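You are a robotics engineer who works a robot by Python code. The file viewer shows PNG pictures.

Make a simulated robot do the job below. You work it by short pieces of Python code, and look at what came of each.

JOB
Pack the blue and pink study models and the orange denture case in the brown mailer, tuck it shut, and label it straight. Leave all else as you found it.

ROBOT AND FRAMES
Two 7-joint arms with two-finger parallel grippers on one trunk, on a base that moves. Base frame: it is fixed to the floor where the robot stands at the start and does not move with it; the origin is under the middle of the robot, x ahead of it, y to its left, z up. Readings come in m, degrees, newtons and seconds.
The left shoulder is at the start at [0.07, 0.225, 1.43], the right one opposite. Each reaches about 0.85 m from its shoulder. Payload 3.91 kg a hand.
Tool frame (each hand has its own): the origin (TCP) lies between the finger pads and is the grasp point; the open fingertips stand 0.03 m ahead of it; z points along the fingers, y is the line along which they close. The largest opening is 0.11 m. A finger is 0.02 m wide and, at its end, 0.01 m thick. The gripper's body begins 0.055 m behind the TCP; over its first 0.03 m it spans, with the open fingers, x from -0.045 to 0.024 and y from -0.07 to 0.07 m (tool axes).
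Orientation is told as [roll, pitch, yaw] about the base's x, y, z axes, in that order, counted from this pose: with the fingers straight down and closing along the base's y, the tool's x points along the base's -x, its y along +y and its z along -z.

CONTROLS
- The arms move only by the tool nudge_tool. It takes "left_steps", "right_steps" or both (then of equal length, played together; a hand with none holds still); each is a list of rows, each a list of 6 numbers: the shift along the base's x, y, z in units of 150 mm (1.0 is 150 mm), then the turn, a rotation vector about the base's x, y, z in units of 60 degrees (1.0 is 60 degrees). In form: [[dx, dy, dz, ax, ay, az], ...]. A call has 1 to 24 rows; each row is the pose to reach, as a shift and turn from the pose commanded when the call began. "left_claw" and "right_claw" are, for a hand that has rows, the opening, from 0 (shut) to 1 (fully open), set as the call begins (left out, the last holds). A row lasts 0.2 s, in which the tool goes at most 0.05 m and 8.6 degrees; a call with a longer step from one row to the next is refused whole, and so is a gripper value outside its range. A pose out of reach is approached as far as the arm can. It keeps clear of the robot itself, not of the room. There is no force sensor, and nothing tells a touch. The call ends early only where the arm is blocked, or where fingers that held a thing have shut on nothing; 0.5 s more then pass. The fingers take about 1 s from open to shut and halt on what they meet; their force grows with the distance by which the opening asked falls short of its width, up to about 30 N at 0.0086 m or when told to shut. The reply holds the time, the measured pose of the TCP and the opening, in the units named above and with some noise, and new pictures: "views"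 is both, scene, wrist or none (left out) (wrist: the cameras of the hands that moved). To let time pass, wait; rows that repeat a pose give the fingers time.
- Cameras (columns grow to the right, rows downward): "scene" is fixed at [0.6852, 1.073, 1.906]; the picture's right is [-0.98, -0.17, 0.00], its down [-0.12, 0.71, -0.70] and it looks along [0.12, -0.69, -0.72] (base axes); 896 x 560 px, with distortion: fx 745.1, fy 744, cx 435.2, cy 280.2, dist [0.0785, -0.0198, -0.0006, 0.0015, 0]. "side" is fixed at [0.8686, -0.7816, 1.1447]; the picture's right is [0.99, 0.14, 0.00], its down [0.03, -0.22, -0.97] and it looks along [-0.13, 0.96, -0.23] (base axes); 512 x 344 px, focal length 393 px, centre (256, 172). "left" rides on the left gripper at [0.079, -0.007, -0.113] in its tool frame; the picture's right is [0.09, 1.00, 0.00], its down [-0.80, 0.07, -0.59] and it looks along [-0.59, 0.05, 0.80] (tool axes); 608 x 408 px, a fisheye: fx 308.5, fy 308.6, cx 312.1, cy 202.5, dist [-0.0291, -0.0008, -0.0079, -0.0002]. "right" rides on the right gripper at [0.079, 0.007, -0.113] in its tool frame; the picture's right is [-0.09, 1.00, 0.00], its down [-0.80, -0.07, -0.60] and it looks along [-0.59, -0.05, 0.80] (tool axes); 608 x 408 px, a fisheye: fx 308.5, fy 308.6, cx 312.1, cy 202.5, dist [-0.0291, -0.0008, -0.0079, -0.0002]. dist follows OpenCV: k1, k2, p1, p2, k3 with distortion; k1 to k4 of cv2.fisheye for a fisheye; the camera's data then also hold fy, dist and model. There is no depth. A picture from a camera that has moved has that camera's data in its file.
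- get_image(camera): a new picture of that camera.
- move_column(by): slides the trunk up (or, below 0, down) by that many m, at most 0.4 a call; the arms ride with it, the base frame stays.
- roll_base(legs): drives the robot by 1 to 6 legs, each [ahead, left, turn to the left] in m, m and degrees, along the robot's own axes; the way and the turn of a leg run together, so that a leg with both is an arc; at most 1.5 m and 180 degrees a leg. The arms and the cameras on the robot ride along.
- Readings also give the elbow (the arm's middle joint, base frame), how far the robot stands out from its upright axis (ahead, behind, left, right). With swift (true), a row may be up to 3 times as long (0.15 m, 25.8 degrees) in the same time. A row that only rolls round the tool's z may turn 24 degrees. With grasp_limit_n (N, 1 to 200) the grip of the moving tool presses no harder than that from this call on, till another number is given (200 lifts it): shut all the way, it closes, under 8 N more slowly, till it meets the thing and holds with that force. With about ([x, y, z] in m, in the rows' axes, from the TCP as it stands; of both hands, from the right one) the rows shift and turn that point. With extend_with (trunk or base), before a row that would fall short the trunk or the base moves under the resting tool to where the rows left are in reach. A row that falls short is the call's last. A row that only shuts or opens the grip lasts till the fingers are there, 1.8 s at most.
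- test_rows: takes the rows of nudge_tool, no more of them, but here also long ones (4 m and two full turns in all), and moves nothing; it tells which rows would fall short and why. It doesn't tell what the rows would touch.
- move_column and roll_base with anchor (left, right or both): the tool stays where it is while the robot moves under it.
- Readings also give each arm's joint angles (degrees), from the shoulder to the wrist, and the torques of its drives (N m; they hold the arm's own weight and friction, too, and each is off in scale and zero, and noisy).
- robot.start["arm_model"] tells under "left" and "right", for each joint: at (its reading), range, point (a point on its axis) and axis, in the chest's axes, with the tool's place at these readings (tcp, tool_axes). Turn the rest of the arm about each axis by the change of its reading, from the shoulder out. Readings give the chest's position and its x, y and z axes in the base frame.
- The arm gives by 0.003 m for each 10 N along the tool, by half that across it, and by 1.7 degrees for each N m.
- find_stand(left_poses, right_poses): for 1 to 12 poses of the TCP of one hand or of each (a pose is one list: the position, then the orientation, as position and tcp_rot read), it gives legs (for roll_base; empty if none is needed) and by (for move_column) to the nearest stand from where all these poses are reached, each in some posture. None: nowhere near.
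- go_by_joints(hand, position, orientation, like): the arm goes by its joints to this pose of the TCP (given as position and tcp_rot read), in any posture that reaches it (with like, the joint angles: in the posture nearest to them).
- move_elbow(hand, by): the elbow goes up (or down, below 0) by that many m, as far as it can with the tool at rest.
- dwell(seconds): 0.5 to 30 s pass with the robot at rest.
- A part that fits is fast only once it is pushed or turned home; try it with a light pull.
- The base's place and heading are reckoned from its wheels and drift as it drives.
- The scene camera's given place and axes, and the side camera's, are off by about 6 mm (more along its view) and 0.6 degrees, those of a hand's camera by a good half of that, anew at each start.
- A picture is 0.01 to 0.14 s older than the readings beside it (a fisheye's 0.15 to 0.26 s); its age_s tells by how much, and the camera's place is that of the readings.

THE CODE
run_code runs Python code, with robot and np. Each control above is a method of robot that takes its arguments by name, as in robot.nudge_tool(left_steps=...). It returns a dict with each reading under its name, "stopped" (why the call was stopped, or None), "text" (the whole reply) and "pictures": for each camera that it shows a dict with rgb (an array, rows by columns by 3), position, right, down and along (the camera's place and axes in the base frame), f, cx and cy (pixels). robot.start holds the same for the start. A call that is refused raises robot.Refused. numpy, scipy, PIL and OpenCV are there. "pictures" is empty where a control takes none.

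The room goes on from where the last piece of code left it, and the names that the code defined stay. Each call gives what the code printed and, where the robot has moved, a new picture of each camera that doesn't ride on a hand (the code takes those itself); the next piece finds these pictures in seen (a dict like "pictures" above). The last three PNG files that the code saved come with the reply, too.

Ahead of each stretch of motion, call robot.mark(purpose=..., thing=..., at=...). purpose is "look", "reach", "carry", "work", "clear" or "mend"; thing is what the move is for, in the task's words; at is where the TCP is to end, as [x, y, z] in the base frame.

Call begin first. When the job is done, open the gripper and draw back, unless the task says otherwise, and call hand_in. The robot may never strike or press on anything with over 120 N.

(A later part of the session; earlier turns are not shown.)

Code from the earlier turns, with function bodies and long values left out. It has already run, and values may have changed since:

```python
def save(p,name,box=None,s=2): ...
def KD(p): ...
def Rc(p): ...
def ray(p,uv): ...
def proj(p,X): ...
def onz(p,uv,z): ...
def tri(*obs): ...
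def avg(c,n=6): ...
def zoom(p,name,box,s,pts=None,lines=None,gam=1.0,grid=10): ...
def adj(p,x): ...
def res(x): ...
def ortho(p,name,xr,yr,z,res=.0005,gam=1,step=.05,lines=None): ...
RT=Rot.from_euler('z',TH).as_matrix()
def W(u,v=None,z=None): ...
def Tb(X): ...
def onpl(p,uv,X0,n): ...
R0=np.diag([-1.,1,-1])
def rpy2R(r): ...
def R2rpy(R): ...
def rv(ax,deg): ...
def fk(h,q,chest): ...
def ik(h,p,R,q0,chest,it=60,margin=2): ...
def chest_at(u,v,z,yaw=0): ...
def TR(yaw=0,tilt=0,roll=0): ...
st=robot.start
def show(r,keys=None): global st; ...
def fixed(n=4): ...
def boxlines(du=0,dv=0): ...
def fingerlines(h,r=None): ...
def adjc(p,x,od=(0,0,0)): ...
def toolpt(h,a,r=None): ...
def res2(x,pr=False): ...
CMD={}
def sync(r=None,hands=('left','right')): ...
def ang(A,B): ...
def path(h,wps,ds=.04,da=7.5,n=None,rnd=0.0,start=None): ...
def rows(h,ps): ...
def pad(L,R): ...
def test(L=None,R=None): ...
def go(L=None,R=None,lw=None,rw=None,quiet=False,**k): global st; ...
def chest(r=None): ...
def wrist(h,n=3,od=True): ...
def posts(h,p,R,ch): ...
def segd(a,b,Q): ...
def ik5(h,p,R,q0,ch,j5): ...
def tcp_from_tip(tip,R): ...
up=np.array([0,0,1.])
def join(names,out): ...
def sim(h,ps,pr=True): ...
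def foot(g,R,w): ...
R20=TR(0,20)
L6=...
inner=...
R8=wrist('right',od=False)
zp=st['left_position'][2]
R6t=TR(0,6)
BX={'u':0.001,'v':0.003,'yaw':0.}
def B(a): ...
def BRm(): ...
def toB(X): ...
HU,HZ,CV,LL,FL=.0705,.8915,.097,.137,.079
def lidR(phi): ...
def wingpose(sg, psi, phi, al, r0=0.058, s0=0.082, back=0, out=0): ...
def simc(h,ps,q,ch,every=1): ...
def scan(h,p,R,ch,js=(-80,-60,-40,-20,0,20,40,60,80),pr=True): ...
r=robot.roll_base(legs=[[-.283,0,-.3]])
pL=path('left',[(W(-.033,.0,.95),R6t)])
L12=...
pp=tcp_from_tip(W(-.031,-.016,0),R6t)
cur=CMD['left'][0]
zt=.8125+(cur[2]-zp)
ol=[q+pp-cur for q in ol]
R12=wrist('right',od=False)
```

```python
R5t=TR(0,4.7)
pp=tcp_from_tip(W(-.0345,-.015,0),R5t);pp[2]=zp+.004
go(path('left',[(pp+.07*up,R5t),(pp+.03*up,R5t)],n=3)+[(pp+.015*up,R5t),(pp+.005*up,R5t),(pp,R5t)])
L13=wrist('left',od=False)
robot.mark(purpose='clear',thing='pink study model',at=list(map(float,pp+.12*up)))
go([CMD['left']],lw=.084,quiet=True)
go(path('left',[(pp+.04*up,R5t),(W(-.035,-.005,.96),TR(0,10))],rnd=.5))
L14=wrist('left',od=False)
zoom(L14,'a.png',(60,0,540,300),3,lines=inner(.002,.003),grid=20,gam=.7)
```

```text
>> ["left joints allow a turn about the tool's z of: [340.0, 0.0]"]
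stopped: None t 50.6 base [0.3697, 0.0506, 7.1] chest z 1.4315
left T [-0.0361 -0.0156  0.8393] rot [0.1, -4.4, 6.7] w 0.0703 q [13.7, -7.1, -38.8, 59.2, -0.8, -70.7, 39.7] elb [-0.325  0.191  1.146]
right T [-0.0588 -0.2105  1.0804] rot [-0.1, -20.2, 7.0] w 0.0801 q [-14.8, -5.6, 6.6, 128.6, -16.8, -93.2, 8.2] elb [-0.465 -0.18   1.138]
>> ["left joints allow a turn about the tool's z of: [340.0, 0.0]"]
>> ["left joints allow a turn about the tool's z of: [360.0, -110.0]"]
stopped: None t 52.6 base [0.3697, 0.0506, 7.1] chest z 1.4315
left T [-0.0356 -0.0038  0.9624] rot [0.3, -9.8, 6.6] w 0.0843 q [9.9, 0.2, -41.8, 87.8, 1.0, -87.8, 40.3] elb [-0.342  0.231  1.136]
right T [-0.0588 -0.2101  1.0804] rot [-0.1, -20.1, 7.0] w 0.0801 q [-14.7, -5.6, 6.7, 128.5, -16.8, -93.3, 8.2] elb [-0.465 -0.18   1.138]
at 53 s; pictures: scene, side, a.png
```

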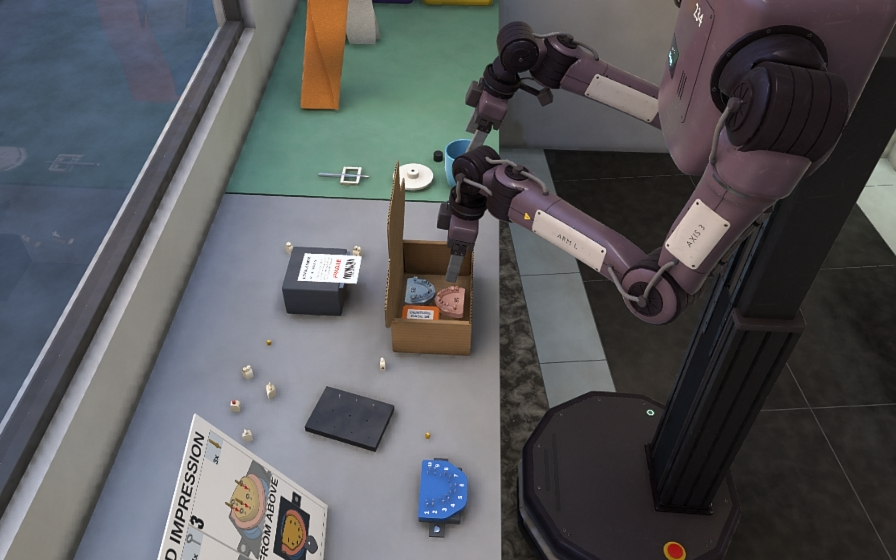

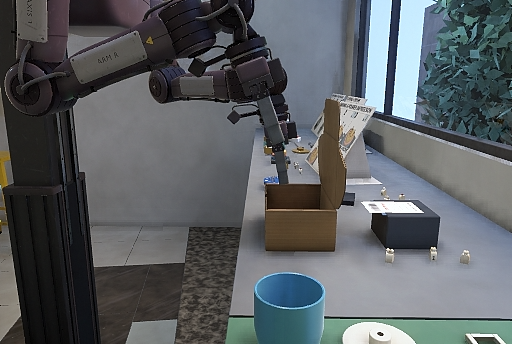

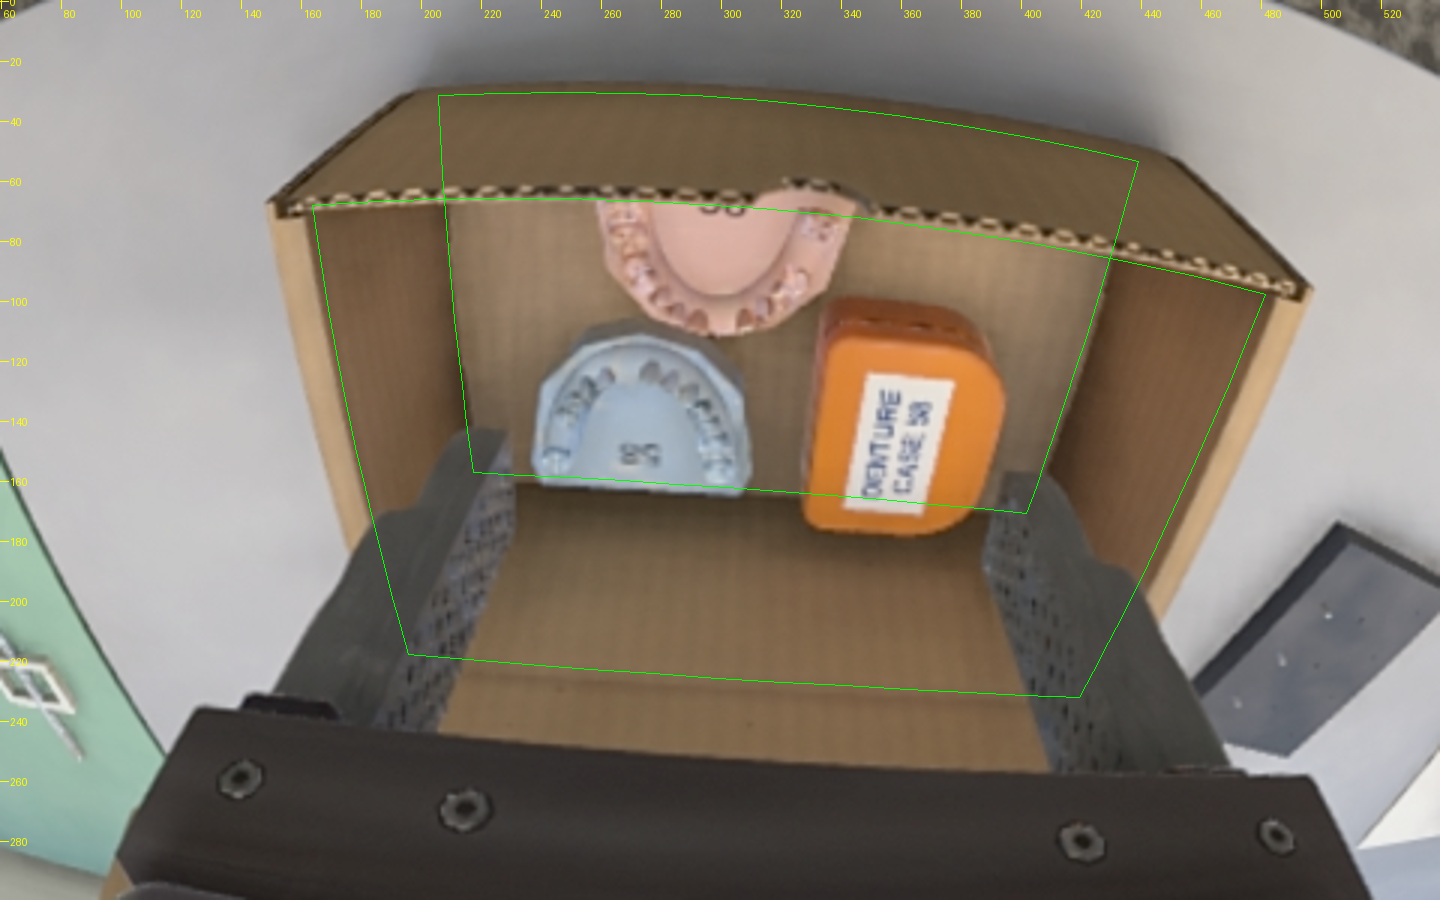

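```python
sync();BX.update(u=.002,v=.003)
aL=dict(al=35,r0=.060,s0=.083);aR=dict(al=0,r0=.060,s0=.086)
def wl(psi,phi,**k): return wingpose(1,psi,phi,**aL,**k)
def wr(psi,phi,**k): return wingpose(-1,psi,phi,**aR,**k)
for psi0,mid in [(0,(W(-.02,.14,1.02),TR(-25,50))),(15,(W(-.02,.14,1.02),TR(-25,50))),(0,(W(0,.19,1.04),TR(-55,55)))]:
    print('psi0',psi0)
    apL=path('left',[mid,wl(psi0,90,back=.06)],rnd=.6,da=8.3)
    ps=apL+[wl(p,90) for p in np.linspace(psi0,90,13)]+[wl(90,f) for f in np.linspace(85,50,8)]
    print(len(apL));simc('left',ps,st['left_joint angles'],chest(),4)
    test(ps)
apR=path('right',[wr(0,90,back=.06)],da=8.3)
ps=apR+[wr(p,90) for p in np.linspace(0,90,13)]+[wr(90,f) for f in np.linspace(85,50,8)]
simc('right',ps,st['right_joint angles'],chest(),4);test(R=ps)
```

```text
psi0 0
14
left 0 [-0.033  0.021  0.972] [  7.   6. -41.  95.  -1. -82.  38.] 0.0001 elb [-0.36   0.263  1.136]
left 4 [-0.022  0.12   1.012] [ -9.  30. -29. 114.  -9. -47.  31.] 0.0 elb [-0.436  0.382  1.167]
left 8 [0.016 0.168 1.031] [  6.  40. -20. 103. -50. -23.  37.] 0.0 elb [-0.368  0.43   1.201]
left 12 [0.061 0.203 1.045] [ 39.  37. -33.  71. -80.  -8.  16.] 0.0001 elb [-0.244  0.414  1.25 ]
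left 16 [0.053 0.175 0.999] [ 35.  38. -42.  75. -67.  -9.  24.] 0.0 elb [-0.255  0.415  1.241]
left 20 [0.018 0.155 0.999] [ 17.  41. -36.  99. -48. -30.  50.] 0.0 elb [-0.327  0.432  1.214]
left 24 [-0.002  0.12   0.999] [ 10.  35. -42. 108. -22. -57.  60.] 0.0001 elb [-0.353  0.404  1.185]
left 28 [-0.022  0.1    0.984] [ 31.  38. -87. 106.  29. -64.  61.] 0.0002 elb [-0.283  0.414  1.22 ]
left 32 [-0.048  0.1    0.946] [  35.   26. -117.   87.   76.  -51.   49.] 0.0001 elb [-0.257  0.357  1.2  ]
left 34 [-0.056  0.1    0.924] [  25.   20. -111.   73.   82.  -36.   47.] 0.0 elb [-0.296  0.329  1.167]
TEST 35 every row is in reach
psi0 15
12
left 0 [-0.033  0.021  0.973] [  7.   7. -41.  95.  -1. -82.  38.] 0.0001 elb [-0.36   0.264  1.136]
left 4 [-0.022  0.122  1.013] [-10.  30. -28. 114.  -9. -46.  31.] 0.0 elb [-0.437  0.385  1.169]
left 8 [0.013 0.176 1.035] [  7.  41. -19. 103. -54. -24.  39.] 0.0001 elb [-0.363  0.432  1.204]
left 12 [0.053 0.175 0.999] [ 32.  34. -33.  74. -71. -15.  20.] 0.0001 elb [-0.262  0.4    1.223]
left 16 [0.023 0.159 0.999] [ 14.  36. -27.  95. -56. -30.  42.] 0.0 elb [-0.332  0.412  1.197]
left 20 [0.003 0.133 0.999] [  5.  32. -30. 107. -34. -51.  51.] 0.0 elb [-0.372  0.394  1.175]
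left 24 [-0.005  0.1    0.999] [ 12.  30. -52. 106.   5. -69.  53.] 0.0 elb [-0.343  0.378  1.172]
left 28 [-0.037  0.1    0.966] [ 30.  33. -99.  99.  58. -54.  46.] 0.0001 elb [-0.281  0.392  1.205]
left 32 [-0.056  0.1    0.924] [  23.   21. -109.   73.   81.  -34.   47.] 0.0 elb [-0.302  0.331  1.166]
TEST 33 every row is in reach
psi0 0
14
left 0 [-0.032  0.018  0.971] [  6.   4. -37.  94.  -3. -83.  35.] 0.0001 elb [-0.364  0.249  1.135]
left 4 [-0.016  0.105  1.006] [-10.  -4.  -1. 108. -41. -63.  12.] 0.0 elb [-0.444  0.22   1.134]
left 8 [0.003 0.187 1.039] [  1.   6.  20.  95. -82. -31.  11.] 0.0 elb [-0.388  0.282  1.135]
left 12 [0.058 0.207 1.047] [ 37.  36. -29.  70. -82.  -8.  13.] 0.0 elb [-0.247  0.412  1.244]
left 16 [0.053 0.175 0.999] [ 36.  38. -42.  75. -67.  -9.  24.] 0.0 elb [-0.255  0.416  1.241]
left 20 [0.018 0.155 0.999] [ 17.  42. -36.  99. -48. -30.  50.] 0.0 elb [-0.327  0.433  1.215]
left 24 [-0.002  0.12   0.999] [ 10.  35. -42. 108. -22. -57.  60.] 0.0001 elb [-0.352  0.405  1.186]
left 28 [-0.022  0.1    0.984] [ 31.  38. -87. 106.  28. -64.  61.] 0.0002 elb [-0.282  0.414  1.221]
left 32 [-0.048  0.1    0.946] [  36.   26. -117.   87.   76.  -51.   49.] 0.0001 elb [-0.255  0.357  1.201]
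left 34 [-0.056  0.1    0.924] [  25.   20. -111.   73.   82.  -36.   47.] 0.0 elb [-0.296  0.329  1.167]
TEST 35 every row is in reach
right 0 [-0.048 -0.205  1.079] [-11.  -7.   8. 125. -19. -95.   1.] 0.0 elb [-0.442 -0.171  1.135]
right 4 [-0.004 -0.187  1.075] [   3.  -12.   11.  112.  -28. -103.  -23.] 0.0 elb [-0.371 -0.149  1.139]
right 8 [ 0.04  -0.168  1.071] [  16.  -12.   12.   96.  -36. -109.  -43.] 0.0 elb [-0.307 -0.149  1.154]
right 12 [ 0.073 -0.154  1.007] [  23.   -5.    6.   75.  -42. -101.  -51.] 0.0002 elb [-0.27  -0.183  1.165]
right 16 [ 0.043 -0.146  1.007] [  16.   -6.    2.   85.  -30. -102.  -31.] 0.0 elb [-0.305 -0.179  1.15 ]
right 20 [ 0.021 -0.124  1.007] [  11.   -5.   -5.   90.  -17. -102.   -7.] 0.0 elb [-0.329 -0.181  1.142]
right 24 [ 0.012 -0.094  1.007] [  11.   -3.  -14.   91.   -3. -102.   17.] 0.0 elb [-0.332 -0.186  1.141]
right 28 [-0.024 -0.094  0.98 ] [ -4.  12. -26. 105.   2. -79.  28.] 0.0001 elb [-0.407 -0.263  1.136]
right 32 [-0.048 -0.094  0.942] [ -0.  32. -55. 104.  31. -53.  34.] 0.0 elb [-0.396 -0.352  1.168]
TEST 33 right hand would fall short: row 2, 3, 4, 5, 6, 7, 8, 9, 10, 11, 12, 13, 14, 15, 16, 17, 18, 19 (row 2: the arm would meet the robot's body; short by 0.015 m and 10.0 degrees; another posture of the arm reaches the last pose; with extend_with the robot looks for a place from which the rows are in reach)
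at 53 s; pictures: scene, side
```

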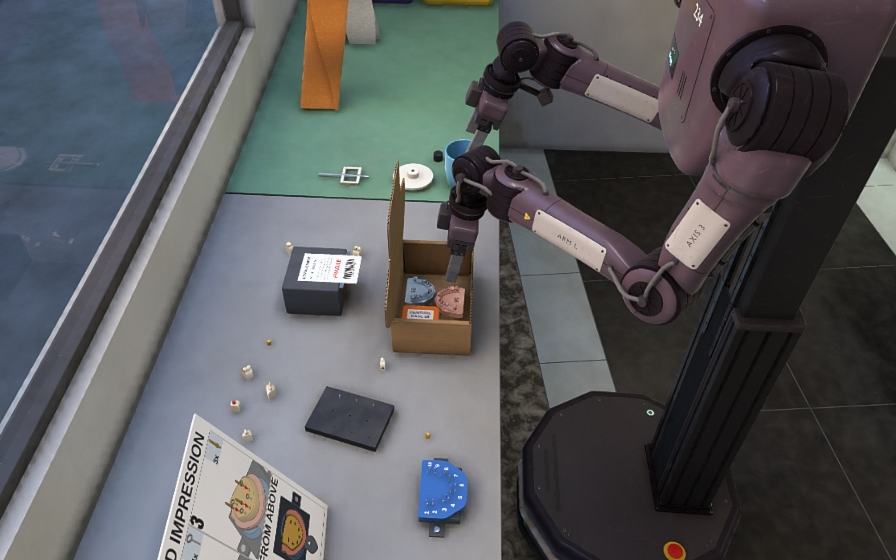

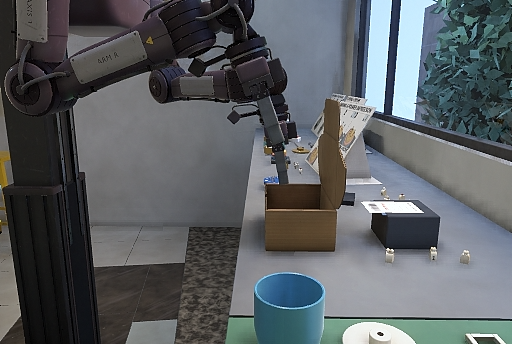

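```python
def TW(tw,tilt=0,roll=0): return BRm()@rv([1,0,0],roll)@rv([0,1,0],-tilt)@rv([0,0,1],tw)@R0
apL=path('left',[(W(-.02,.14,1.02),TR(-25,50)),wl(0,90,back=.06)],rnd=.6,da=8.3)
pts=path('right',[(W(.06,-.185,1.075),R20),(wr(0,90,back=.055)[0]-RT[:,1]*.006,R20)],n=14,rnd=1)
apR=[(p,TW(90*t,20*(1-t))) for (p,_),t in zip(pts,np.linspace(0,1,15)[1:])]
fL=[wl(p,90) for p in np.linspace(0,92,13)]+[wl(92,f) for f in np.linspace(85,50,8)]
fR=[wr(p,90) for p in np.linspace(0,92,13)]+[wr(92,f) for f in np.linspace(85,50,8)]
simc('right',apR,st['right_joint angles'],chest(),3)
test(apL,apR);test(apL+fL,apR+fR)
```

```text
right 0 [-0.048 -0.208  1.08 ] [-11.  -5.   6. 125. -19. -96.   4.] 0.0 elb [-0.442 -0.182  1.134]
right 3 [-0.016 -0.201  1.078] [  -1.   -7.    8.  116.  -25. -101.  -10.] 0.0 elb [-0.393 -0.175  1.133]
right 6 [ 0.016 -0.194  1.077] [   8.   -8.    9.  107.  -30. -105.  -25.] 0.0 elb [-0.346 -0.169  1.14 ]
right 9 [ 0.047 -0.187  1.075] [  17.   -9.   11.   96.  -35. -108.  -39.] 0.0 elb [-0.302 -0.165  1.153]
right 12 [ 0.068 -0.169  1.067] [  23.   -9.   11.   85.  -41. -110.  -51.] 0.0 elb [-0.271 -0.161  1.167]
right 13 [ 0.072 -0.16   1.062] [  25.  -10.   11.   82.  -42. -110.  -55.] 0.0 elb [-0.263 -0.16   1.172]
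TEST 14 right hand would fall short: row 1, 2, 3, 4, 5, 6, 7, 8, 9, 10, 11, 12, 13, 14 (row 1: the arm would meet the robot's body; short by 0.003 m and 2.0 degrees; another posture of the arm reaches the last pose; with extend_with the robot looks for a place from which the rows are in reach)
TEST 35 right hand would fall short: row 1, 2, 3, 4, 5, 6, 7, 8, 9, 10, 11, 12, 13, 14, 15, 16, 17, 18, 19 (row 1: the arm would meet the robot's body; short by 0.003 m and 2.0 degrees; another posture of the arm reaches the last pose; with extend_with the robot looks for a place from which the rows are in reach)
at 53 s; pictures: scene, side
```

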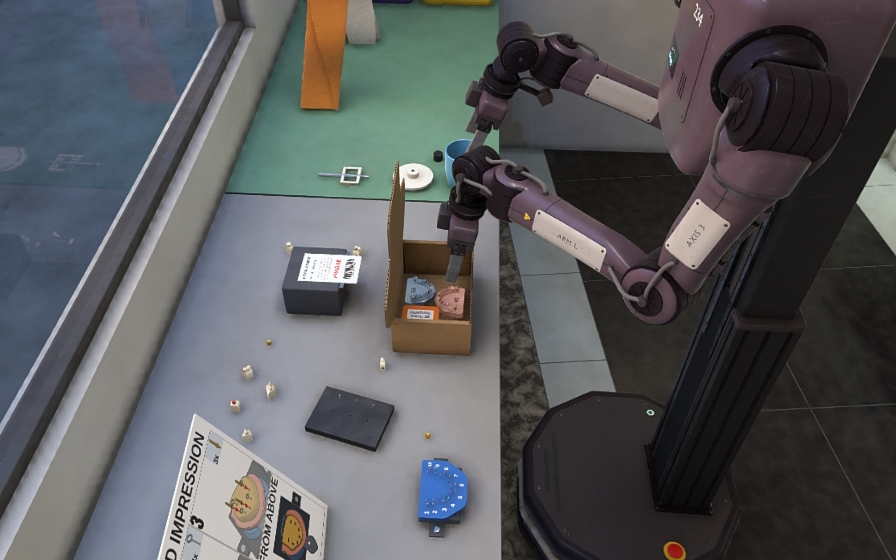

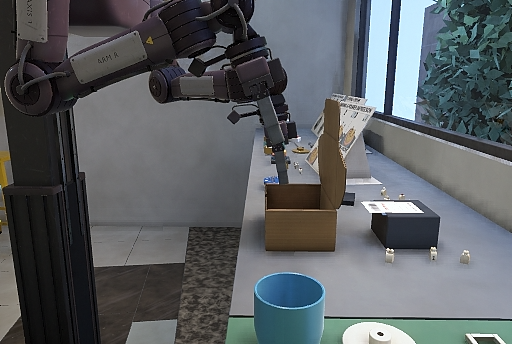

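```python
def mk(roll,endroll,back):
    pts=path('right',[(W(.05,-.185,1.06),R20),(wr(0,90,back=back)[0]-RT[:,1]*.008,R20)],n=14,rnd=1)
    return [(p,TW(90*t,20*(1-t),roll*np.sin(np.pi*t**.7)+endroll*t)) for (p,_),t in zip(pts,np.linspace(0,1,15)[1:])]
for a in [(-8,0,.045),(-8,-3,.045)]:
    ap=mk(*a);test(apL+fL,ap+fR)
aR=dict(al=35,r0=.060,s0=.083)
fR2=[wr(p,90) for p in np.linspace(0,92,13)]+[wr(92,f) for f in np.linspace(85,50,8)]
for mid in [(W(-.02,-.17,1.04),TR(5,50)),(W(-.02,-.15,1.03),TR(15,55))]:
    ap2=path('right',[mid,wr(0,90,back=.06)],rnd=.6,da=8.3);print(len(ap2))
    simc('right',ap2+fR2,st['right_joint angles'],chest(),4)
    a,b=pad(apL,ap2);test(a,b);test(a+fL,b+fR2)
```

```text
TEST 35 right hand would fall short: row 1, 2, 3, 4, 5, 6, 7, 8, 9, 10, 11, 12, 13, 14, 15, 16, 17, 18, 19 (row 1: the arm would meet the robot's body; short by 0.003 m and 2.0 degrees; another posture of the arm reaches the last pose; with extend_with the robot looks for a place from which the rows are in reach)
TEST 35 right hand would fall short: row 1, 2, 3, 4, 5, 6, 7, 8, 9, 10, 11, 12, 13, 14, 15, 16, 17, 18, 19 (row 1: the arm would meet the robot's body; short by 0.003 m and 2.0 degrees; another posture of the arm reaches the last pose; with extend_with the robot looks for a place from which the rows are in reach)
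15
right 0 [-0.049 -0.2    1.07 ] [-18.  -1.   4. 127. -17. -81.  12.] 0.0001 elb [-0.482 -0.205  1.14 ]
right 4 [-0.011 -0.174  1.041] [-22.  22.  -7. 120. -13. -44.  23.] 0.0001 elb [-0.491 -0.317  1.165]
right 8 [ 0.022 -0.186  1.044] [ -2.  31.  -0. 104. -60. -31.  33.] 0.0 elb [-0.393 -0.36   1.173]
right 12 [ 0.056 -0.199  1.047] [ 28.  36. -16.  76. -82. -16.  17.] 0.0 elb [-0.275 -0.38   1.224]
right 16 [ 0.062 -0.171  0.999] [ 42.  39. -46.  66. -71.  -2.  15.] 0.0001 elb [-0.233 -0.384  1.26 ]
right 20 [ 0.025 -0.155  0.999] [ 20.  47. -36.  96. -51. -20.  46.] 0.0 elb [-0.318 -0.418  1.236]
right 24 [ 0.    -0.122  0.999] [  9.  42. -38. 109. -31. -48.  63.] 0.0 elb [-0.354 -0.4    1.206]
right 28 [-0.014 -0.091  0.992] [ 21.  41. -68. 109.  11. -66.  66.] 0.0 elb [-0.313 -0.391  1.212]
right 32 [-0.043 -0.091  0.956] [  34.   34. -109.   96.   69.  -52.   49.] 0.0001 elb [-0.267 -0.359  1.212]
right 35 [-0.056 -0.091  0.924] [  23.   24. -109.   75.   82.  -34.   49.] 0.0 elb [-0.301 -0.313  1.17 ]
TEST 15 every row is in reach
TEST 36 every row is in reach
14
right 0 [-0.05  -0.197  1.069] [-18.  -4.   5. 127. -18. -81.   8.] 0.0001 elb [-0.482 -0.187  1.141]
right 4 [-0.016 -0.154  1.032] [-26.   4.   2. 118. -20. -36.   6.] 0.0 elb [-0.518 -0.232  1.153]
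right 8 [ 0.023 -0.176  1.039] [ -0.  21.   7. 100. -68. -32.  22.] 0.0 elb [-0.388 -0.318  1.152]
right 12 [ 0.063 -0.2    1.046] [ 37.  39. -29.  69. -82.  -7.  13.] 0.0001 elb [-0.247 -0.389  1.252]
right 16 [ 0.052 -0.168  0.999] [ 36.  42. -43.  76. -66.  -5.  24.] 0.0 elb [-0.259 -0.398  1.252]
right 20 [ 0.017 -0.148  0.999] [ 16.  47. -36. 100. -47. -26.  52.] 0.0 elb [-0.331 -0.419  1.231]
right 24 [-0.003 -0.112  0.999] [  9.  40. -40. 110. -24. -56.  64.] 0.0001 elb [-0.355 -0.39   1.198]
right 28 [-0.022 -0.091  0.984] [ 29.  43. -85. 108.  29. -63.  62.] 0.0 elb [-0.291 -0.396  1.227]
right 32 [-0.048 -0.091  0.946] [  32.   30. -112.   90.   76.  -47.   48.] 0.0001 elb [-0.271 -0.343  1.2  ]
right 34 [-0.056 -0.091  0.924] [  23.   24. -109.   75.   82.  -34.   49.] 0.0 elb [-0.301 -0.313  1.17 ]
TEST 14 every row is in reach
TEST 35 every row is in reach
at 53 s; pictures: scene, side
```

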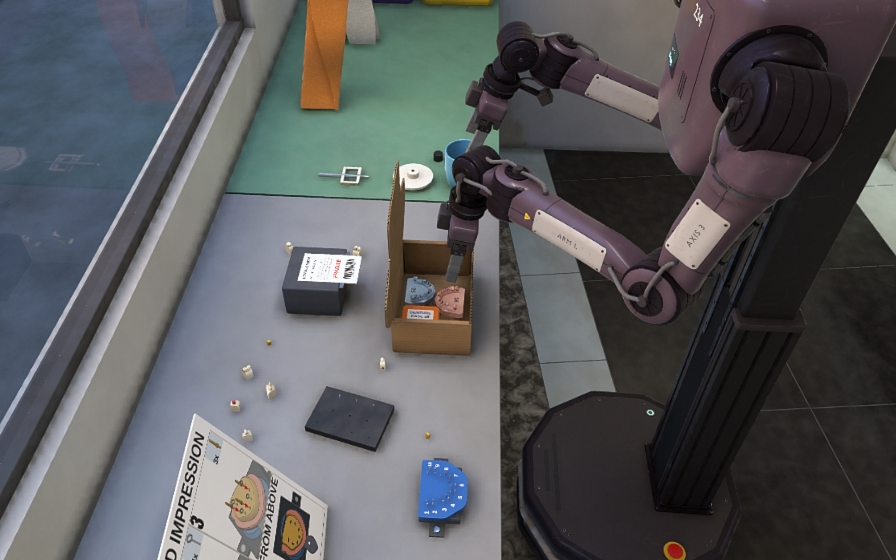

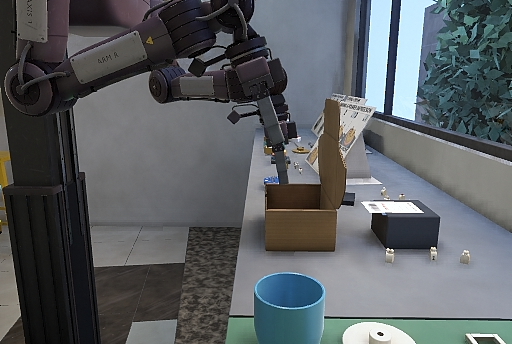

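```python
apR=path('right',[(W(-.02,-.17,1.04),TR(5,50)),wr(0,90,back=.055)],rnd=.6,da=8.3)
apL=path('left',[(W(-.02,.14,1.02),TR(-25,50)),wl(0,90,back=.055)],rnd=.6,n=len(apR))
if test(apL,apR):
    robot.mark(purpose='reach',thing='side wings of the brown mailer',at=list(map(float,wr(0,90)[0])))
    go(apL,apR,lw=.04,rw=.04)
WSH=[(0,0),(.023,.005),(.045,.021),(.067,.042),(.081,.06),(.081,.103),(.043,.117),(.005,.13),(0,.137),(0,0)]
def winglines(sg,psi,phi):
    return [B(lidR(phi)@(rv([0,0,1],-sg*(90-psi))@[-r,0,s]+[0,sg*CV,0])+[HU,0,HZ]) for r,s in WSH]
def flappt(d,v,chi,phi,off=0):
    return B(lidR(phi)@(rv([0,1,0],-chi)@[off,v,d]+[0,0,LL])+[HU,0,HZ])
def lidpt(s,v,phi,off=0): return B(lidR(phi)@np.array([off,v,s])+[HU,0,HZ])
def model(pl=0,pr=0,phi=90,chi=0):
    Ls=[[B([u,v,z]) for u,v in [(-.072,-.1085),(-.072,.1085),(.072,.1085),(.072,-.1085),(-.072,-.1085)]] for z in (.801,.89)]
    return Ls+[winglines(1,pl,phi),winglines(-1,pr,phi),[flappt(d,v,chi,phi) for d,v in [(0,-.095),(.066,-.095),(.079,-.08),(.079,.08),(.066,.095),(0,.095),(0,-.095)]]]
L15=wrist('left',od=False);R15=wrist('right',od=False)
zoom(L15,'c1.png',(150,0,450,300),2.8,lines=model(),grid=20,gam=.7);zoom(R15,'c2.png',(170,0,470,300),2.8,lines=model(),grid=20,gam=.7);join(['c1.png','c2.png'],'a.png')
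```

```text
TEST 15 every row is in reach
>> ["left joints allow a turn about the tool's z of: [230.0, -160.0]", "right joints allow a turn about the tool's z of: [160.0, -190.0]"]
stopped: None t 57.0 base [0.3697, 0.0506, 7.1] chest z 1.4312
left T [0.0714 0.2078 1.0427] rot [-0.3, -35.1, -83.0] w 0.0392 q [49.4, 37.2, -47.0, 63.6, -80.6, -0.3, 11.0] elb [-0.211  0.415  1.284]
right T [ 0.0704 -0.2028  1.0443] rot [0.0, -35.2, 96.5] w 0.04 q [47.4, 39.6, -42.2, 61.9, -83.3, -0.7, 7.0] elb [-0.22  -0.387  1.281]
at 57 s; pictures: scene, side, a.png
```

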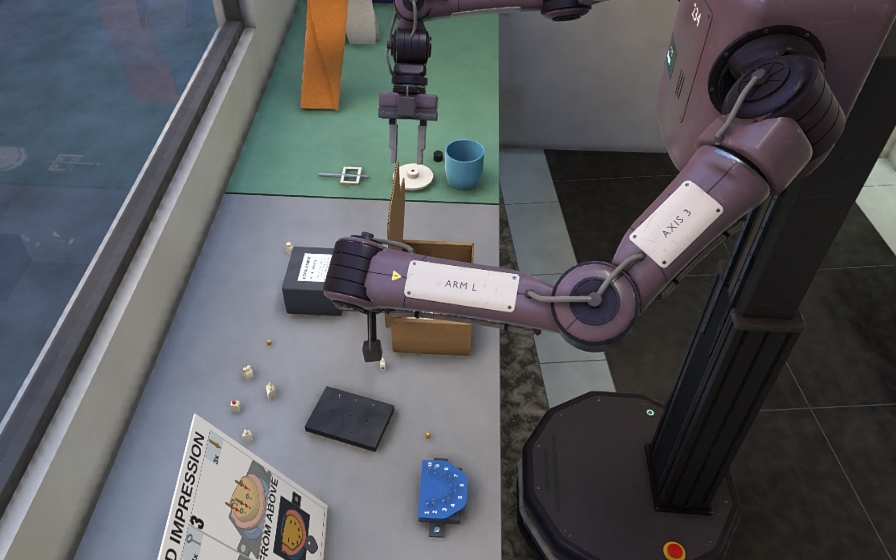

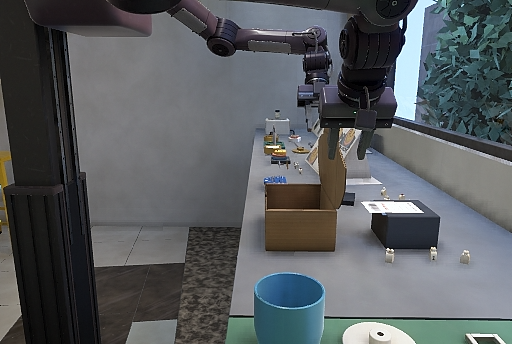

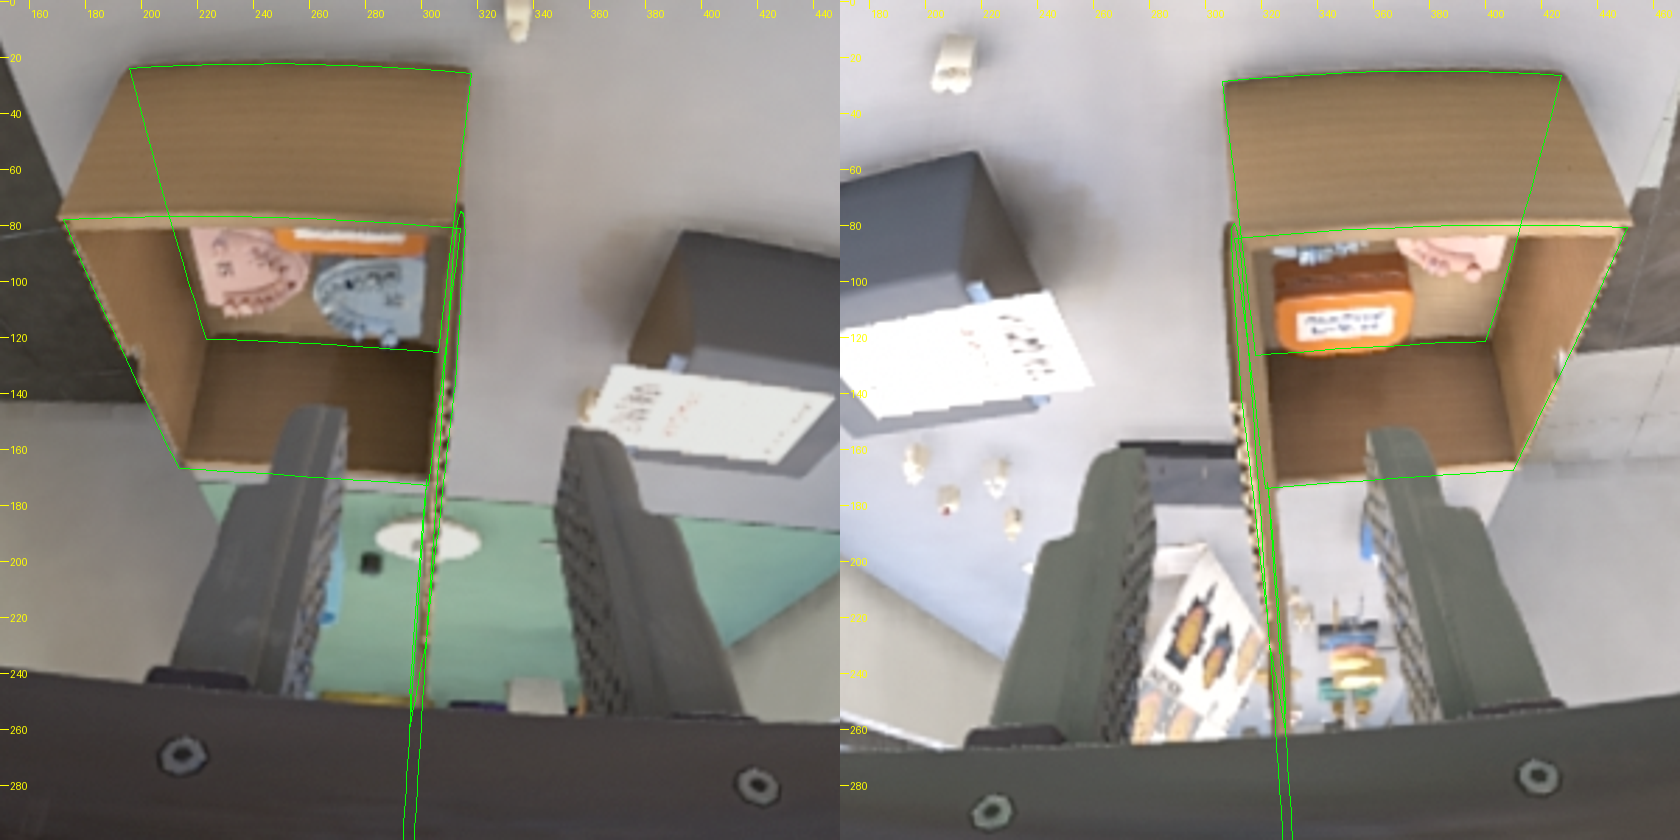

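```python
print([toB(onpl(R8,uv,B([.069,0,0]),RT[:,0])).round(4) for uv in [(443,111),(455,135),(479.5,198),(561,113),(583,148),(603,187)]])
print([toB(onpl(L6,uv,B([.068,0,0]),RT[:,0])).round(4) for uv in [(116,192),(103,235),(73,320)]])
sync();BX.update(u=.0024)
go([wl(0,90,back=b) for b in (.03,.01,0)],[wr(0,90,back=b) for b in (.03,.01,0)],lw=.024,rw=.024)
go([CMD['left']],[CMD['right']],lw=0,rw=0,grasp_limit_n=12)
def err():
    for h in ('left','right'): print(h,'err mm',((np.array(st[h+'_position'])-CMD[h][0])@RT*1000).round(1),round(ang(rpy2R(st[h+'_tcp_rot']),CMD[h][1]),1),'tq',st[h+'_joint torques'])
err()
def both(name='a.png',lines=None,gam=.7):
    global LW,RW
    LW=wrist('left',od=False);RW=wrist('right',od=False)
    zoom(LW,'c1.png',(60,0,560,330),1.7,lines=lines,grid=50,gam=gam);zoom(RW,'c2.png',(60,0,560,330),1.7,lines=lines,grid=50,gam=gam);join(['c1.png','c2.png'],name)
both(lines=model())
```

```text
[array([ 0.069 , -0.104 ,  0.9071]), array([ 0.069 , -0.1033,  0.9453]), array([ 0.069 , -0.1048,  1.0233]), array([0.069 , 0.0953, 0.8983]), array([0.069 , 0.0938, 0.9631]), array([0.069 , 0.0919, 1.0239])]
[array([0.068 , 0.096 , 0.9022]), array([0.068 , 0.0995, 0.9474]), array([0.068 , 0.0907, 1.0278])]
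>> ["left joints allow a turn about the tool's z of: [230.0, -170.0]", "right joints allow a turn about the tool's z of: [170.0, -230.0]"]
stopped: None t 58.5 base [0.3696, 0.0506, 7.1] chest z 1.4317
left T [0.0737 0.1771 0.9975] rot [-0.3, -35.0, -83.2] w 0.0241 q [51.0, 34.0, -57.7, 59.8, -71.6, 3.6, 11.4] elb [-0.203  0.4    1.278]
right T [ 0.0753 -0.1717  0.9982] rot [-0.4, -35.0, 97.2] w 0.024 q [50.8, 37.3, -56.9, 58.5, -72.7, 5.7, 7.8] elb [-0.206 -0.374  1.281]
>> ["left joints allow a turn about the tool's z of: [230.0, -170.0]", "right joints allow a turn about the tool's z of: [170.0, -230.0]"]
stopped: None t 61.5 base [0.3697, 0.0506, 7.1] chest z 1.4317
left T [0.0735 0.1771 0.9977] rot [-0.1, -35.0, -83.4] w 0.0022 q [50.9, 34.1, -57.7, 60.1, -71.5, 3.5, 11.3] elb [-0.203  0.4    1.278]
right T [ 0.0745 -0.1718  0.9979] rot [0.1, -35.0, 96.9] w 0.0022 q [50.8, 37.2, -56.9, 58.4, -73.0, 5.7, 8.0] elb [-0.206 -0.374  1.281]
left err mm [ 0.6 -0.1 -1.4] 0.2 tq [16.85, 2.16, 7.27, 4.26, 0.2, 0.68, -0.03]
right err mm [ 1.6 -0.6 -1.2] 0.3 tq [10.88, 2.37, 5.32, 6.14, 0.04, 0.62, -0.01]
at 62 s; pictures: scene, side, a.png
```

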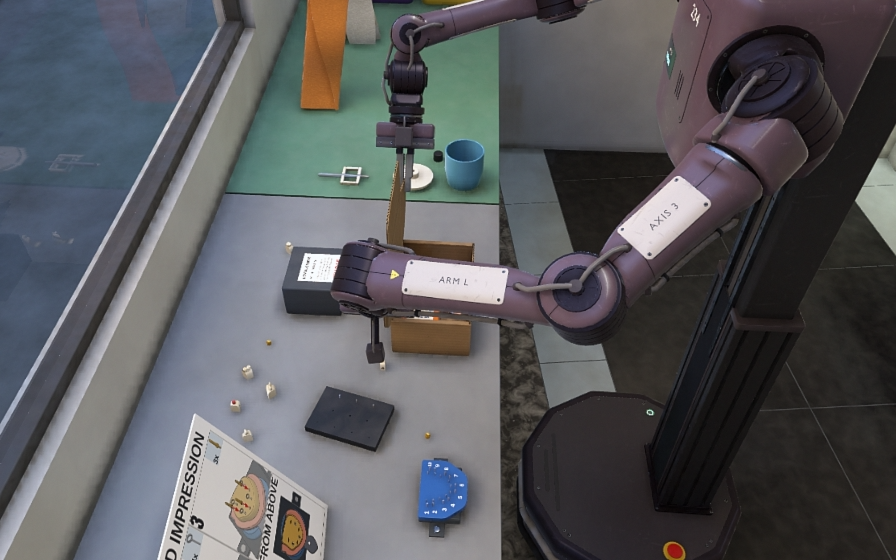

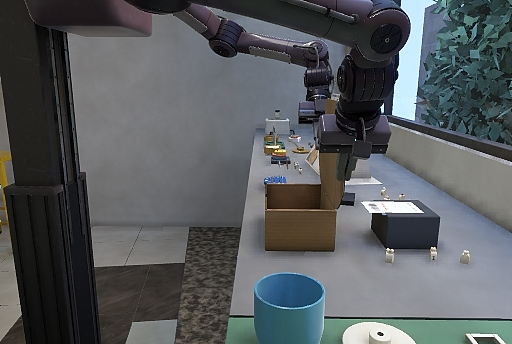

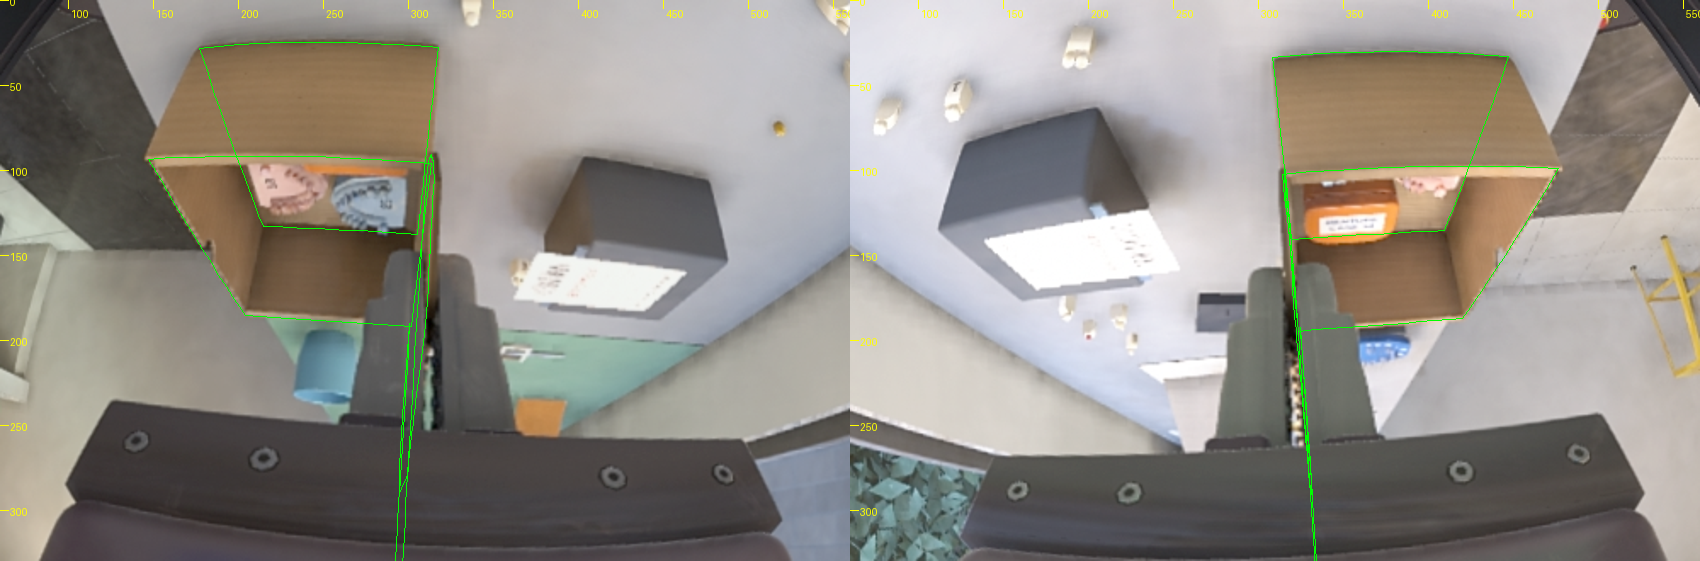

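```python
CV=.0975;aL['r0']=aR['r0']=.0595
ps=[4]+list(np.linspace(10,88,13))+[92]
fL=[wl(p,90) for p in ps];fR=[wr(p,90) for p in ps]
gL=[wl(92,f) for f in np.linspace(86,50,9)];gR=[wr(92,f) for f in np.linspace(86,50,9)]
if test(fL+gL,fR+gR):
    robot.mark(purpose='work',thing='side wings of the brown mailer',at=list(map(float,gR[-1][0])))
    go(fL,fR);err();both(lines=model(92,92,90))
    Sx,Dx=fixed();zoom(Dx,'b.png',(230,80,370,260),6,gam=.7)
```

```text
TEST 24 every row is in reach
>> ["left joints allow a turn about the tool's z of: [360.0, -180.0]", "right joints allow a turn about the tool's z of: [170.0, -350.0]"]
stopped: None t 65.0 base [0.3697, 0.0506, 7.1] chest z 1.4312
left T [-0.0037  0.098   0.9992] rot [0.2, -34.9, 8.5] w 0.0022 q [20.3, 33.4, -59.7, 106.5, -7.3, -71.2, 73.1] elb [-0.309  0.393  1.19 ]
right T [-0.0047 -0.0916  0.999 ] rot [-0.2, -35.0, 4.9] w 0.0022 q [15.7, 37.8, -54.2, 109.3, -8.9, -68.5, 72.4] elb [-0.326 -0.377  1.195]
left err mm [0.1 0.2 0.1] 0.2 tq [10.56, 0.25, 6.36, 7.75, 0.78, 0.37, -0.04]
right err mm [-1.   0.2 -0.1] 0.2 tq [5.96, 1.76, 4.11, 10.18, 0.8, 0.15, -0.02]
at 65 s; pictures: scene, side, a.png, b.png
```

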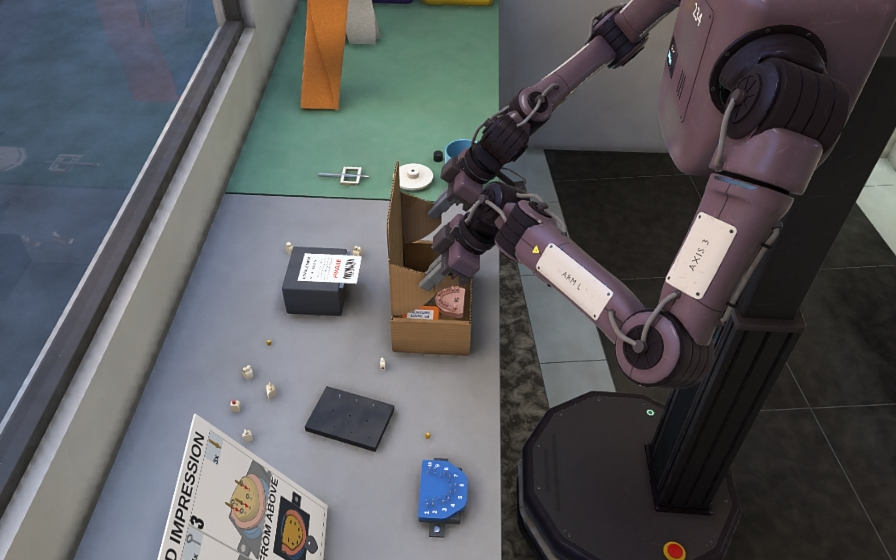

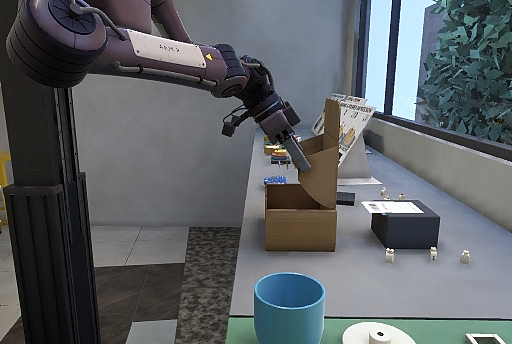

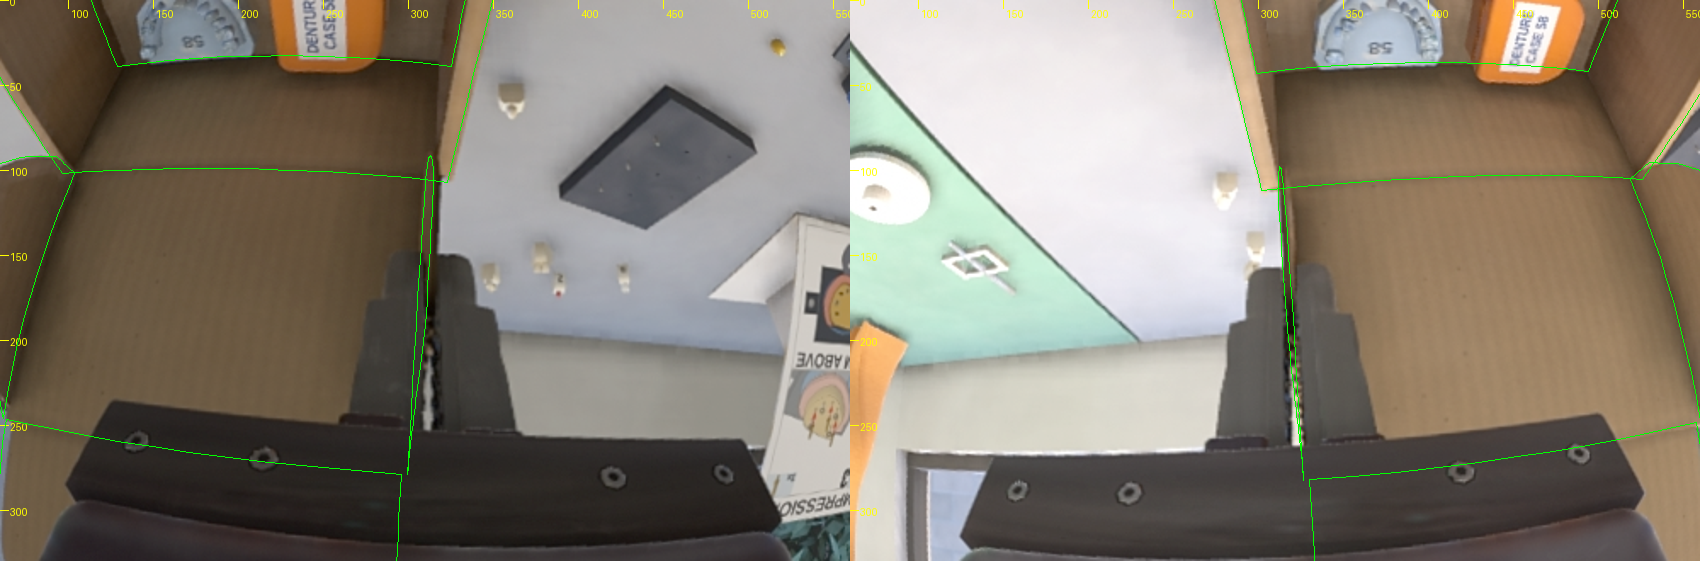

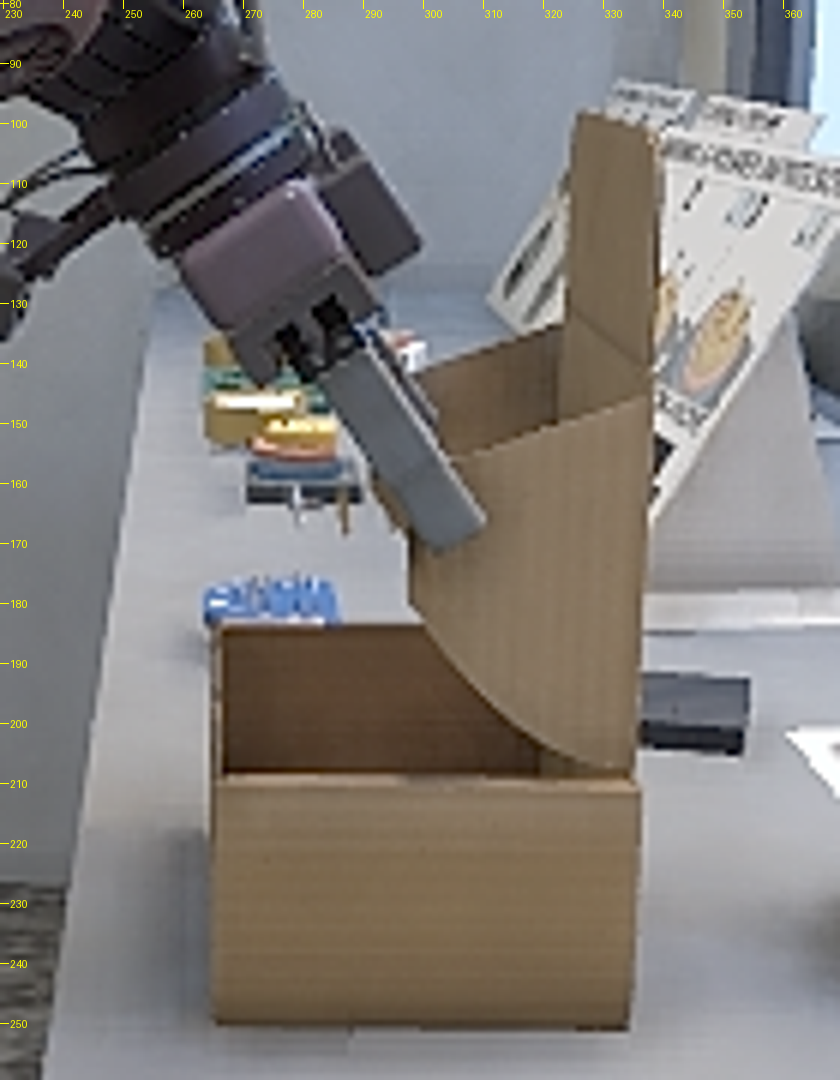

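```python
go(gL,gR);err();both(lines=model(92,92,50))
Sx,Dx=fixed();zoom(Dx,'c1.png',(215,100,355,260),6,gam=.7,lines=[[q-RT@[.001,.003,0] for q in L] for L in model(92,92,50)]);zoom(Sx,'c2.png',(380,180,530,365),5.2,gam=.7);join(['c1.png','c2.png'],'b.png')
```

```text
>> ["left joints allow a turn about the tool's z of: [220.0, -170.0]", "right joints allow a turn about the tool's z of: [170.0, -220.0]"]
stopped: None t 67.3 base [0.3697, 0.0506, 7.1] chest z 1.4315
left T [-0.0553  0.0976  0.9266] rot [-3.9, -75.2, 11.9] w 0.0022 q [25.2, 18.9, -112.4, 72.2, 84.3, -37.8, 47.3] elb [-0.292  0.322  1.168]
right T [-0.0551 -0.0929  0.926 ] rot [5.4, -75.0, 0.3] w 0.0022 q [23.1, 24.8, -108.7, 75.9, 82.4, -33.7, 48.3] elb [-0.301 -0.314  1.171]
left err mm [-0.3 -0.2  2. ] 0.4 tq [5.46, -1.56, 2.44, 3.89, 0.46, 0.08, 0.02]
right err mm [-0.1 -1.1  1.4] 0.4 tq [4.41, -1.01, 2.42, 6.96, 1.63, 0.81, -0.03]
at 67 s; pictures: scene, side, a.png, b.png
```

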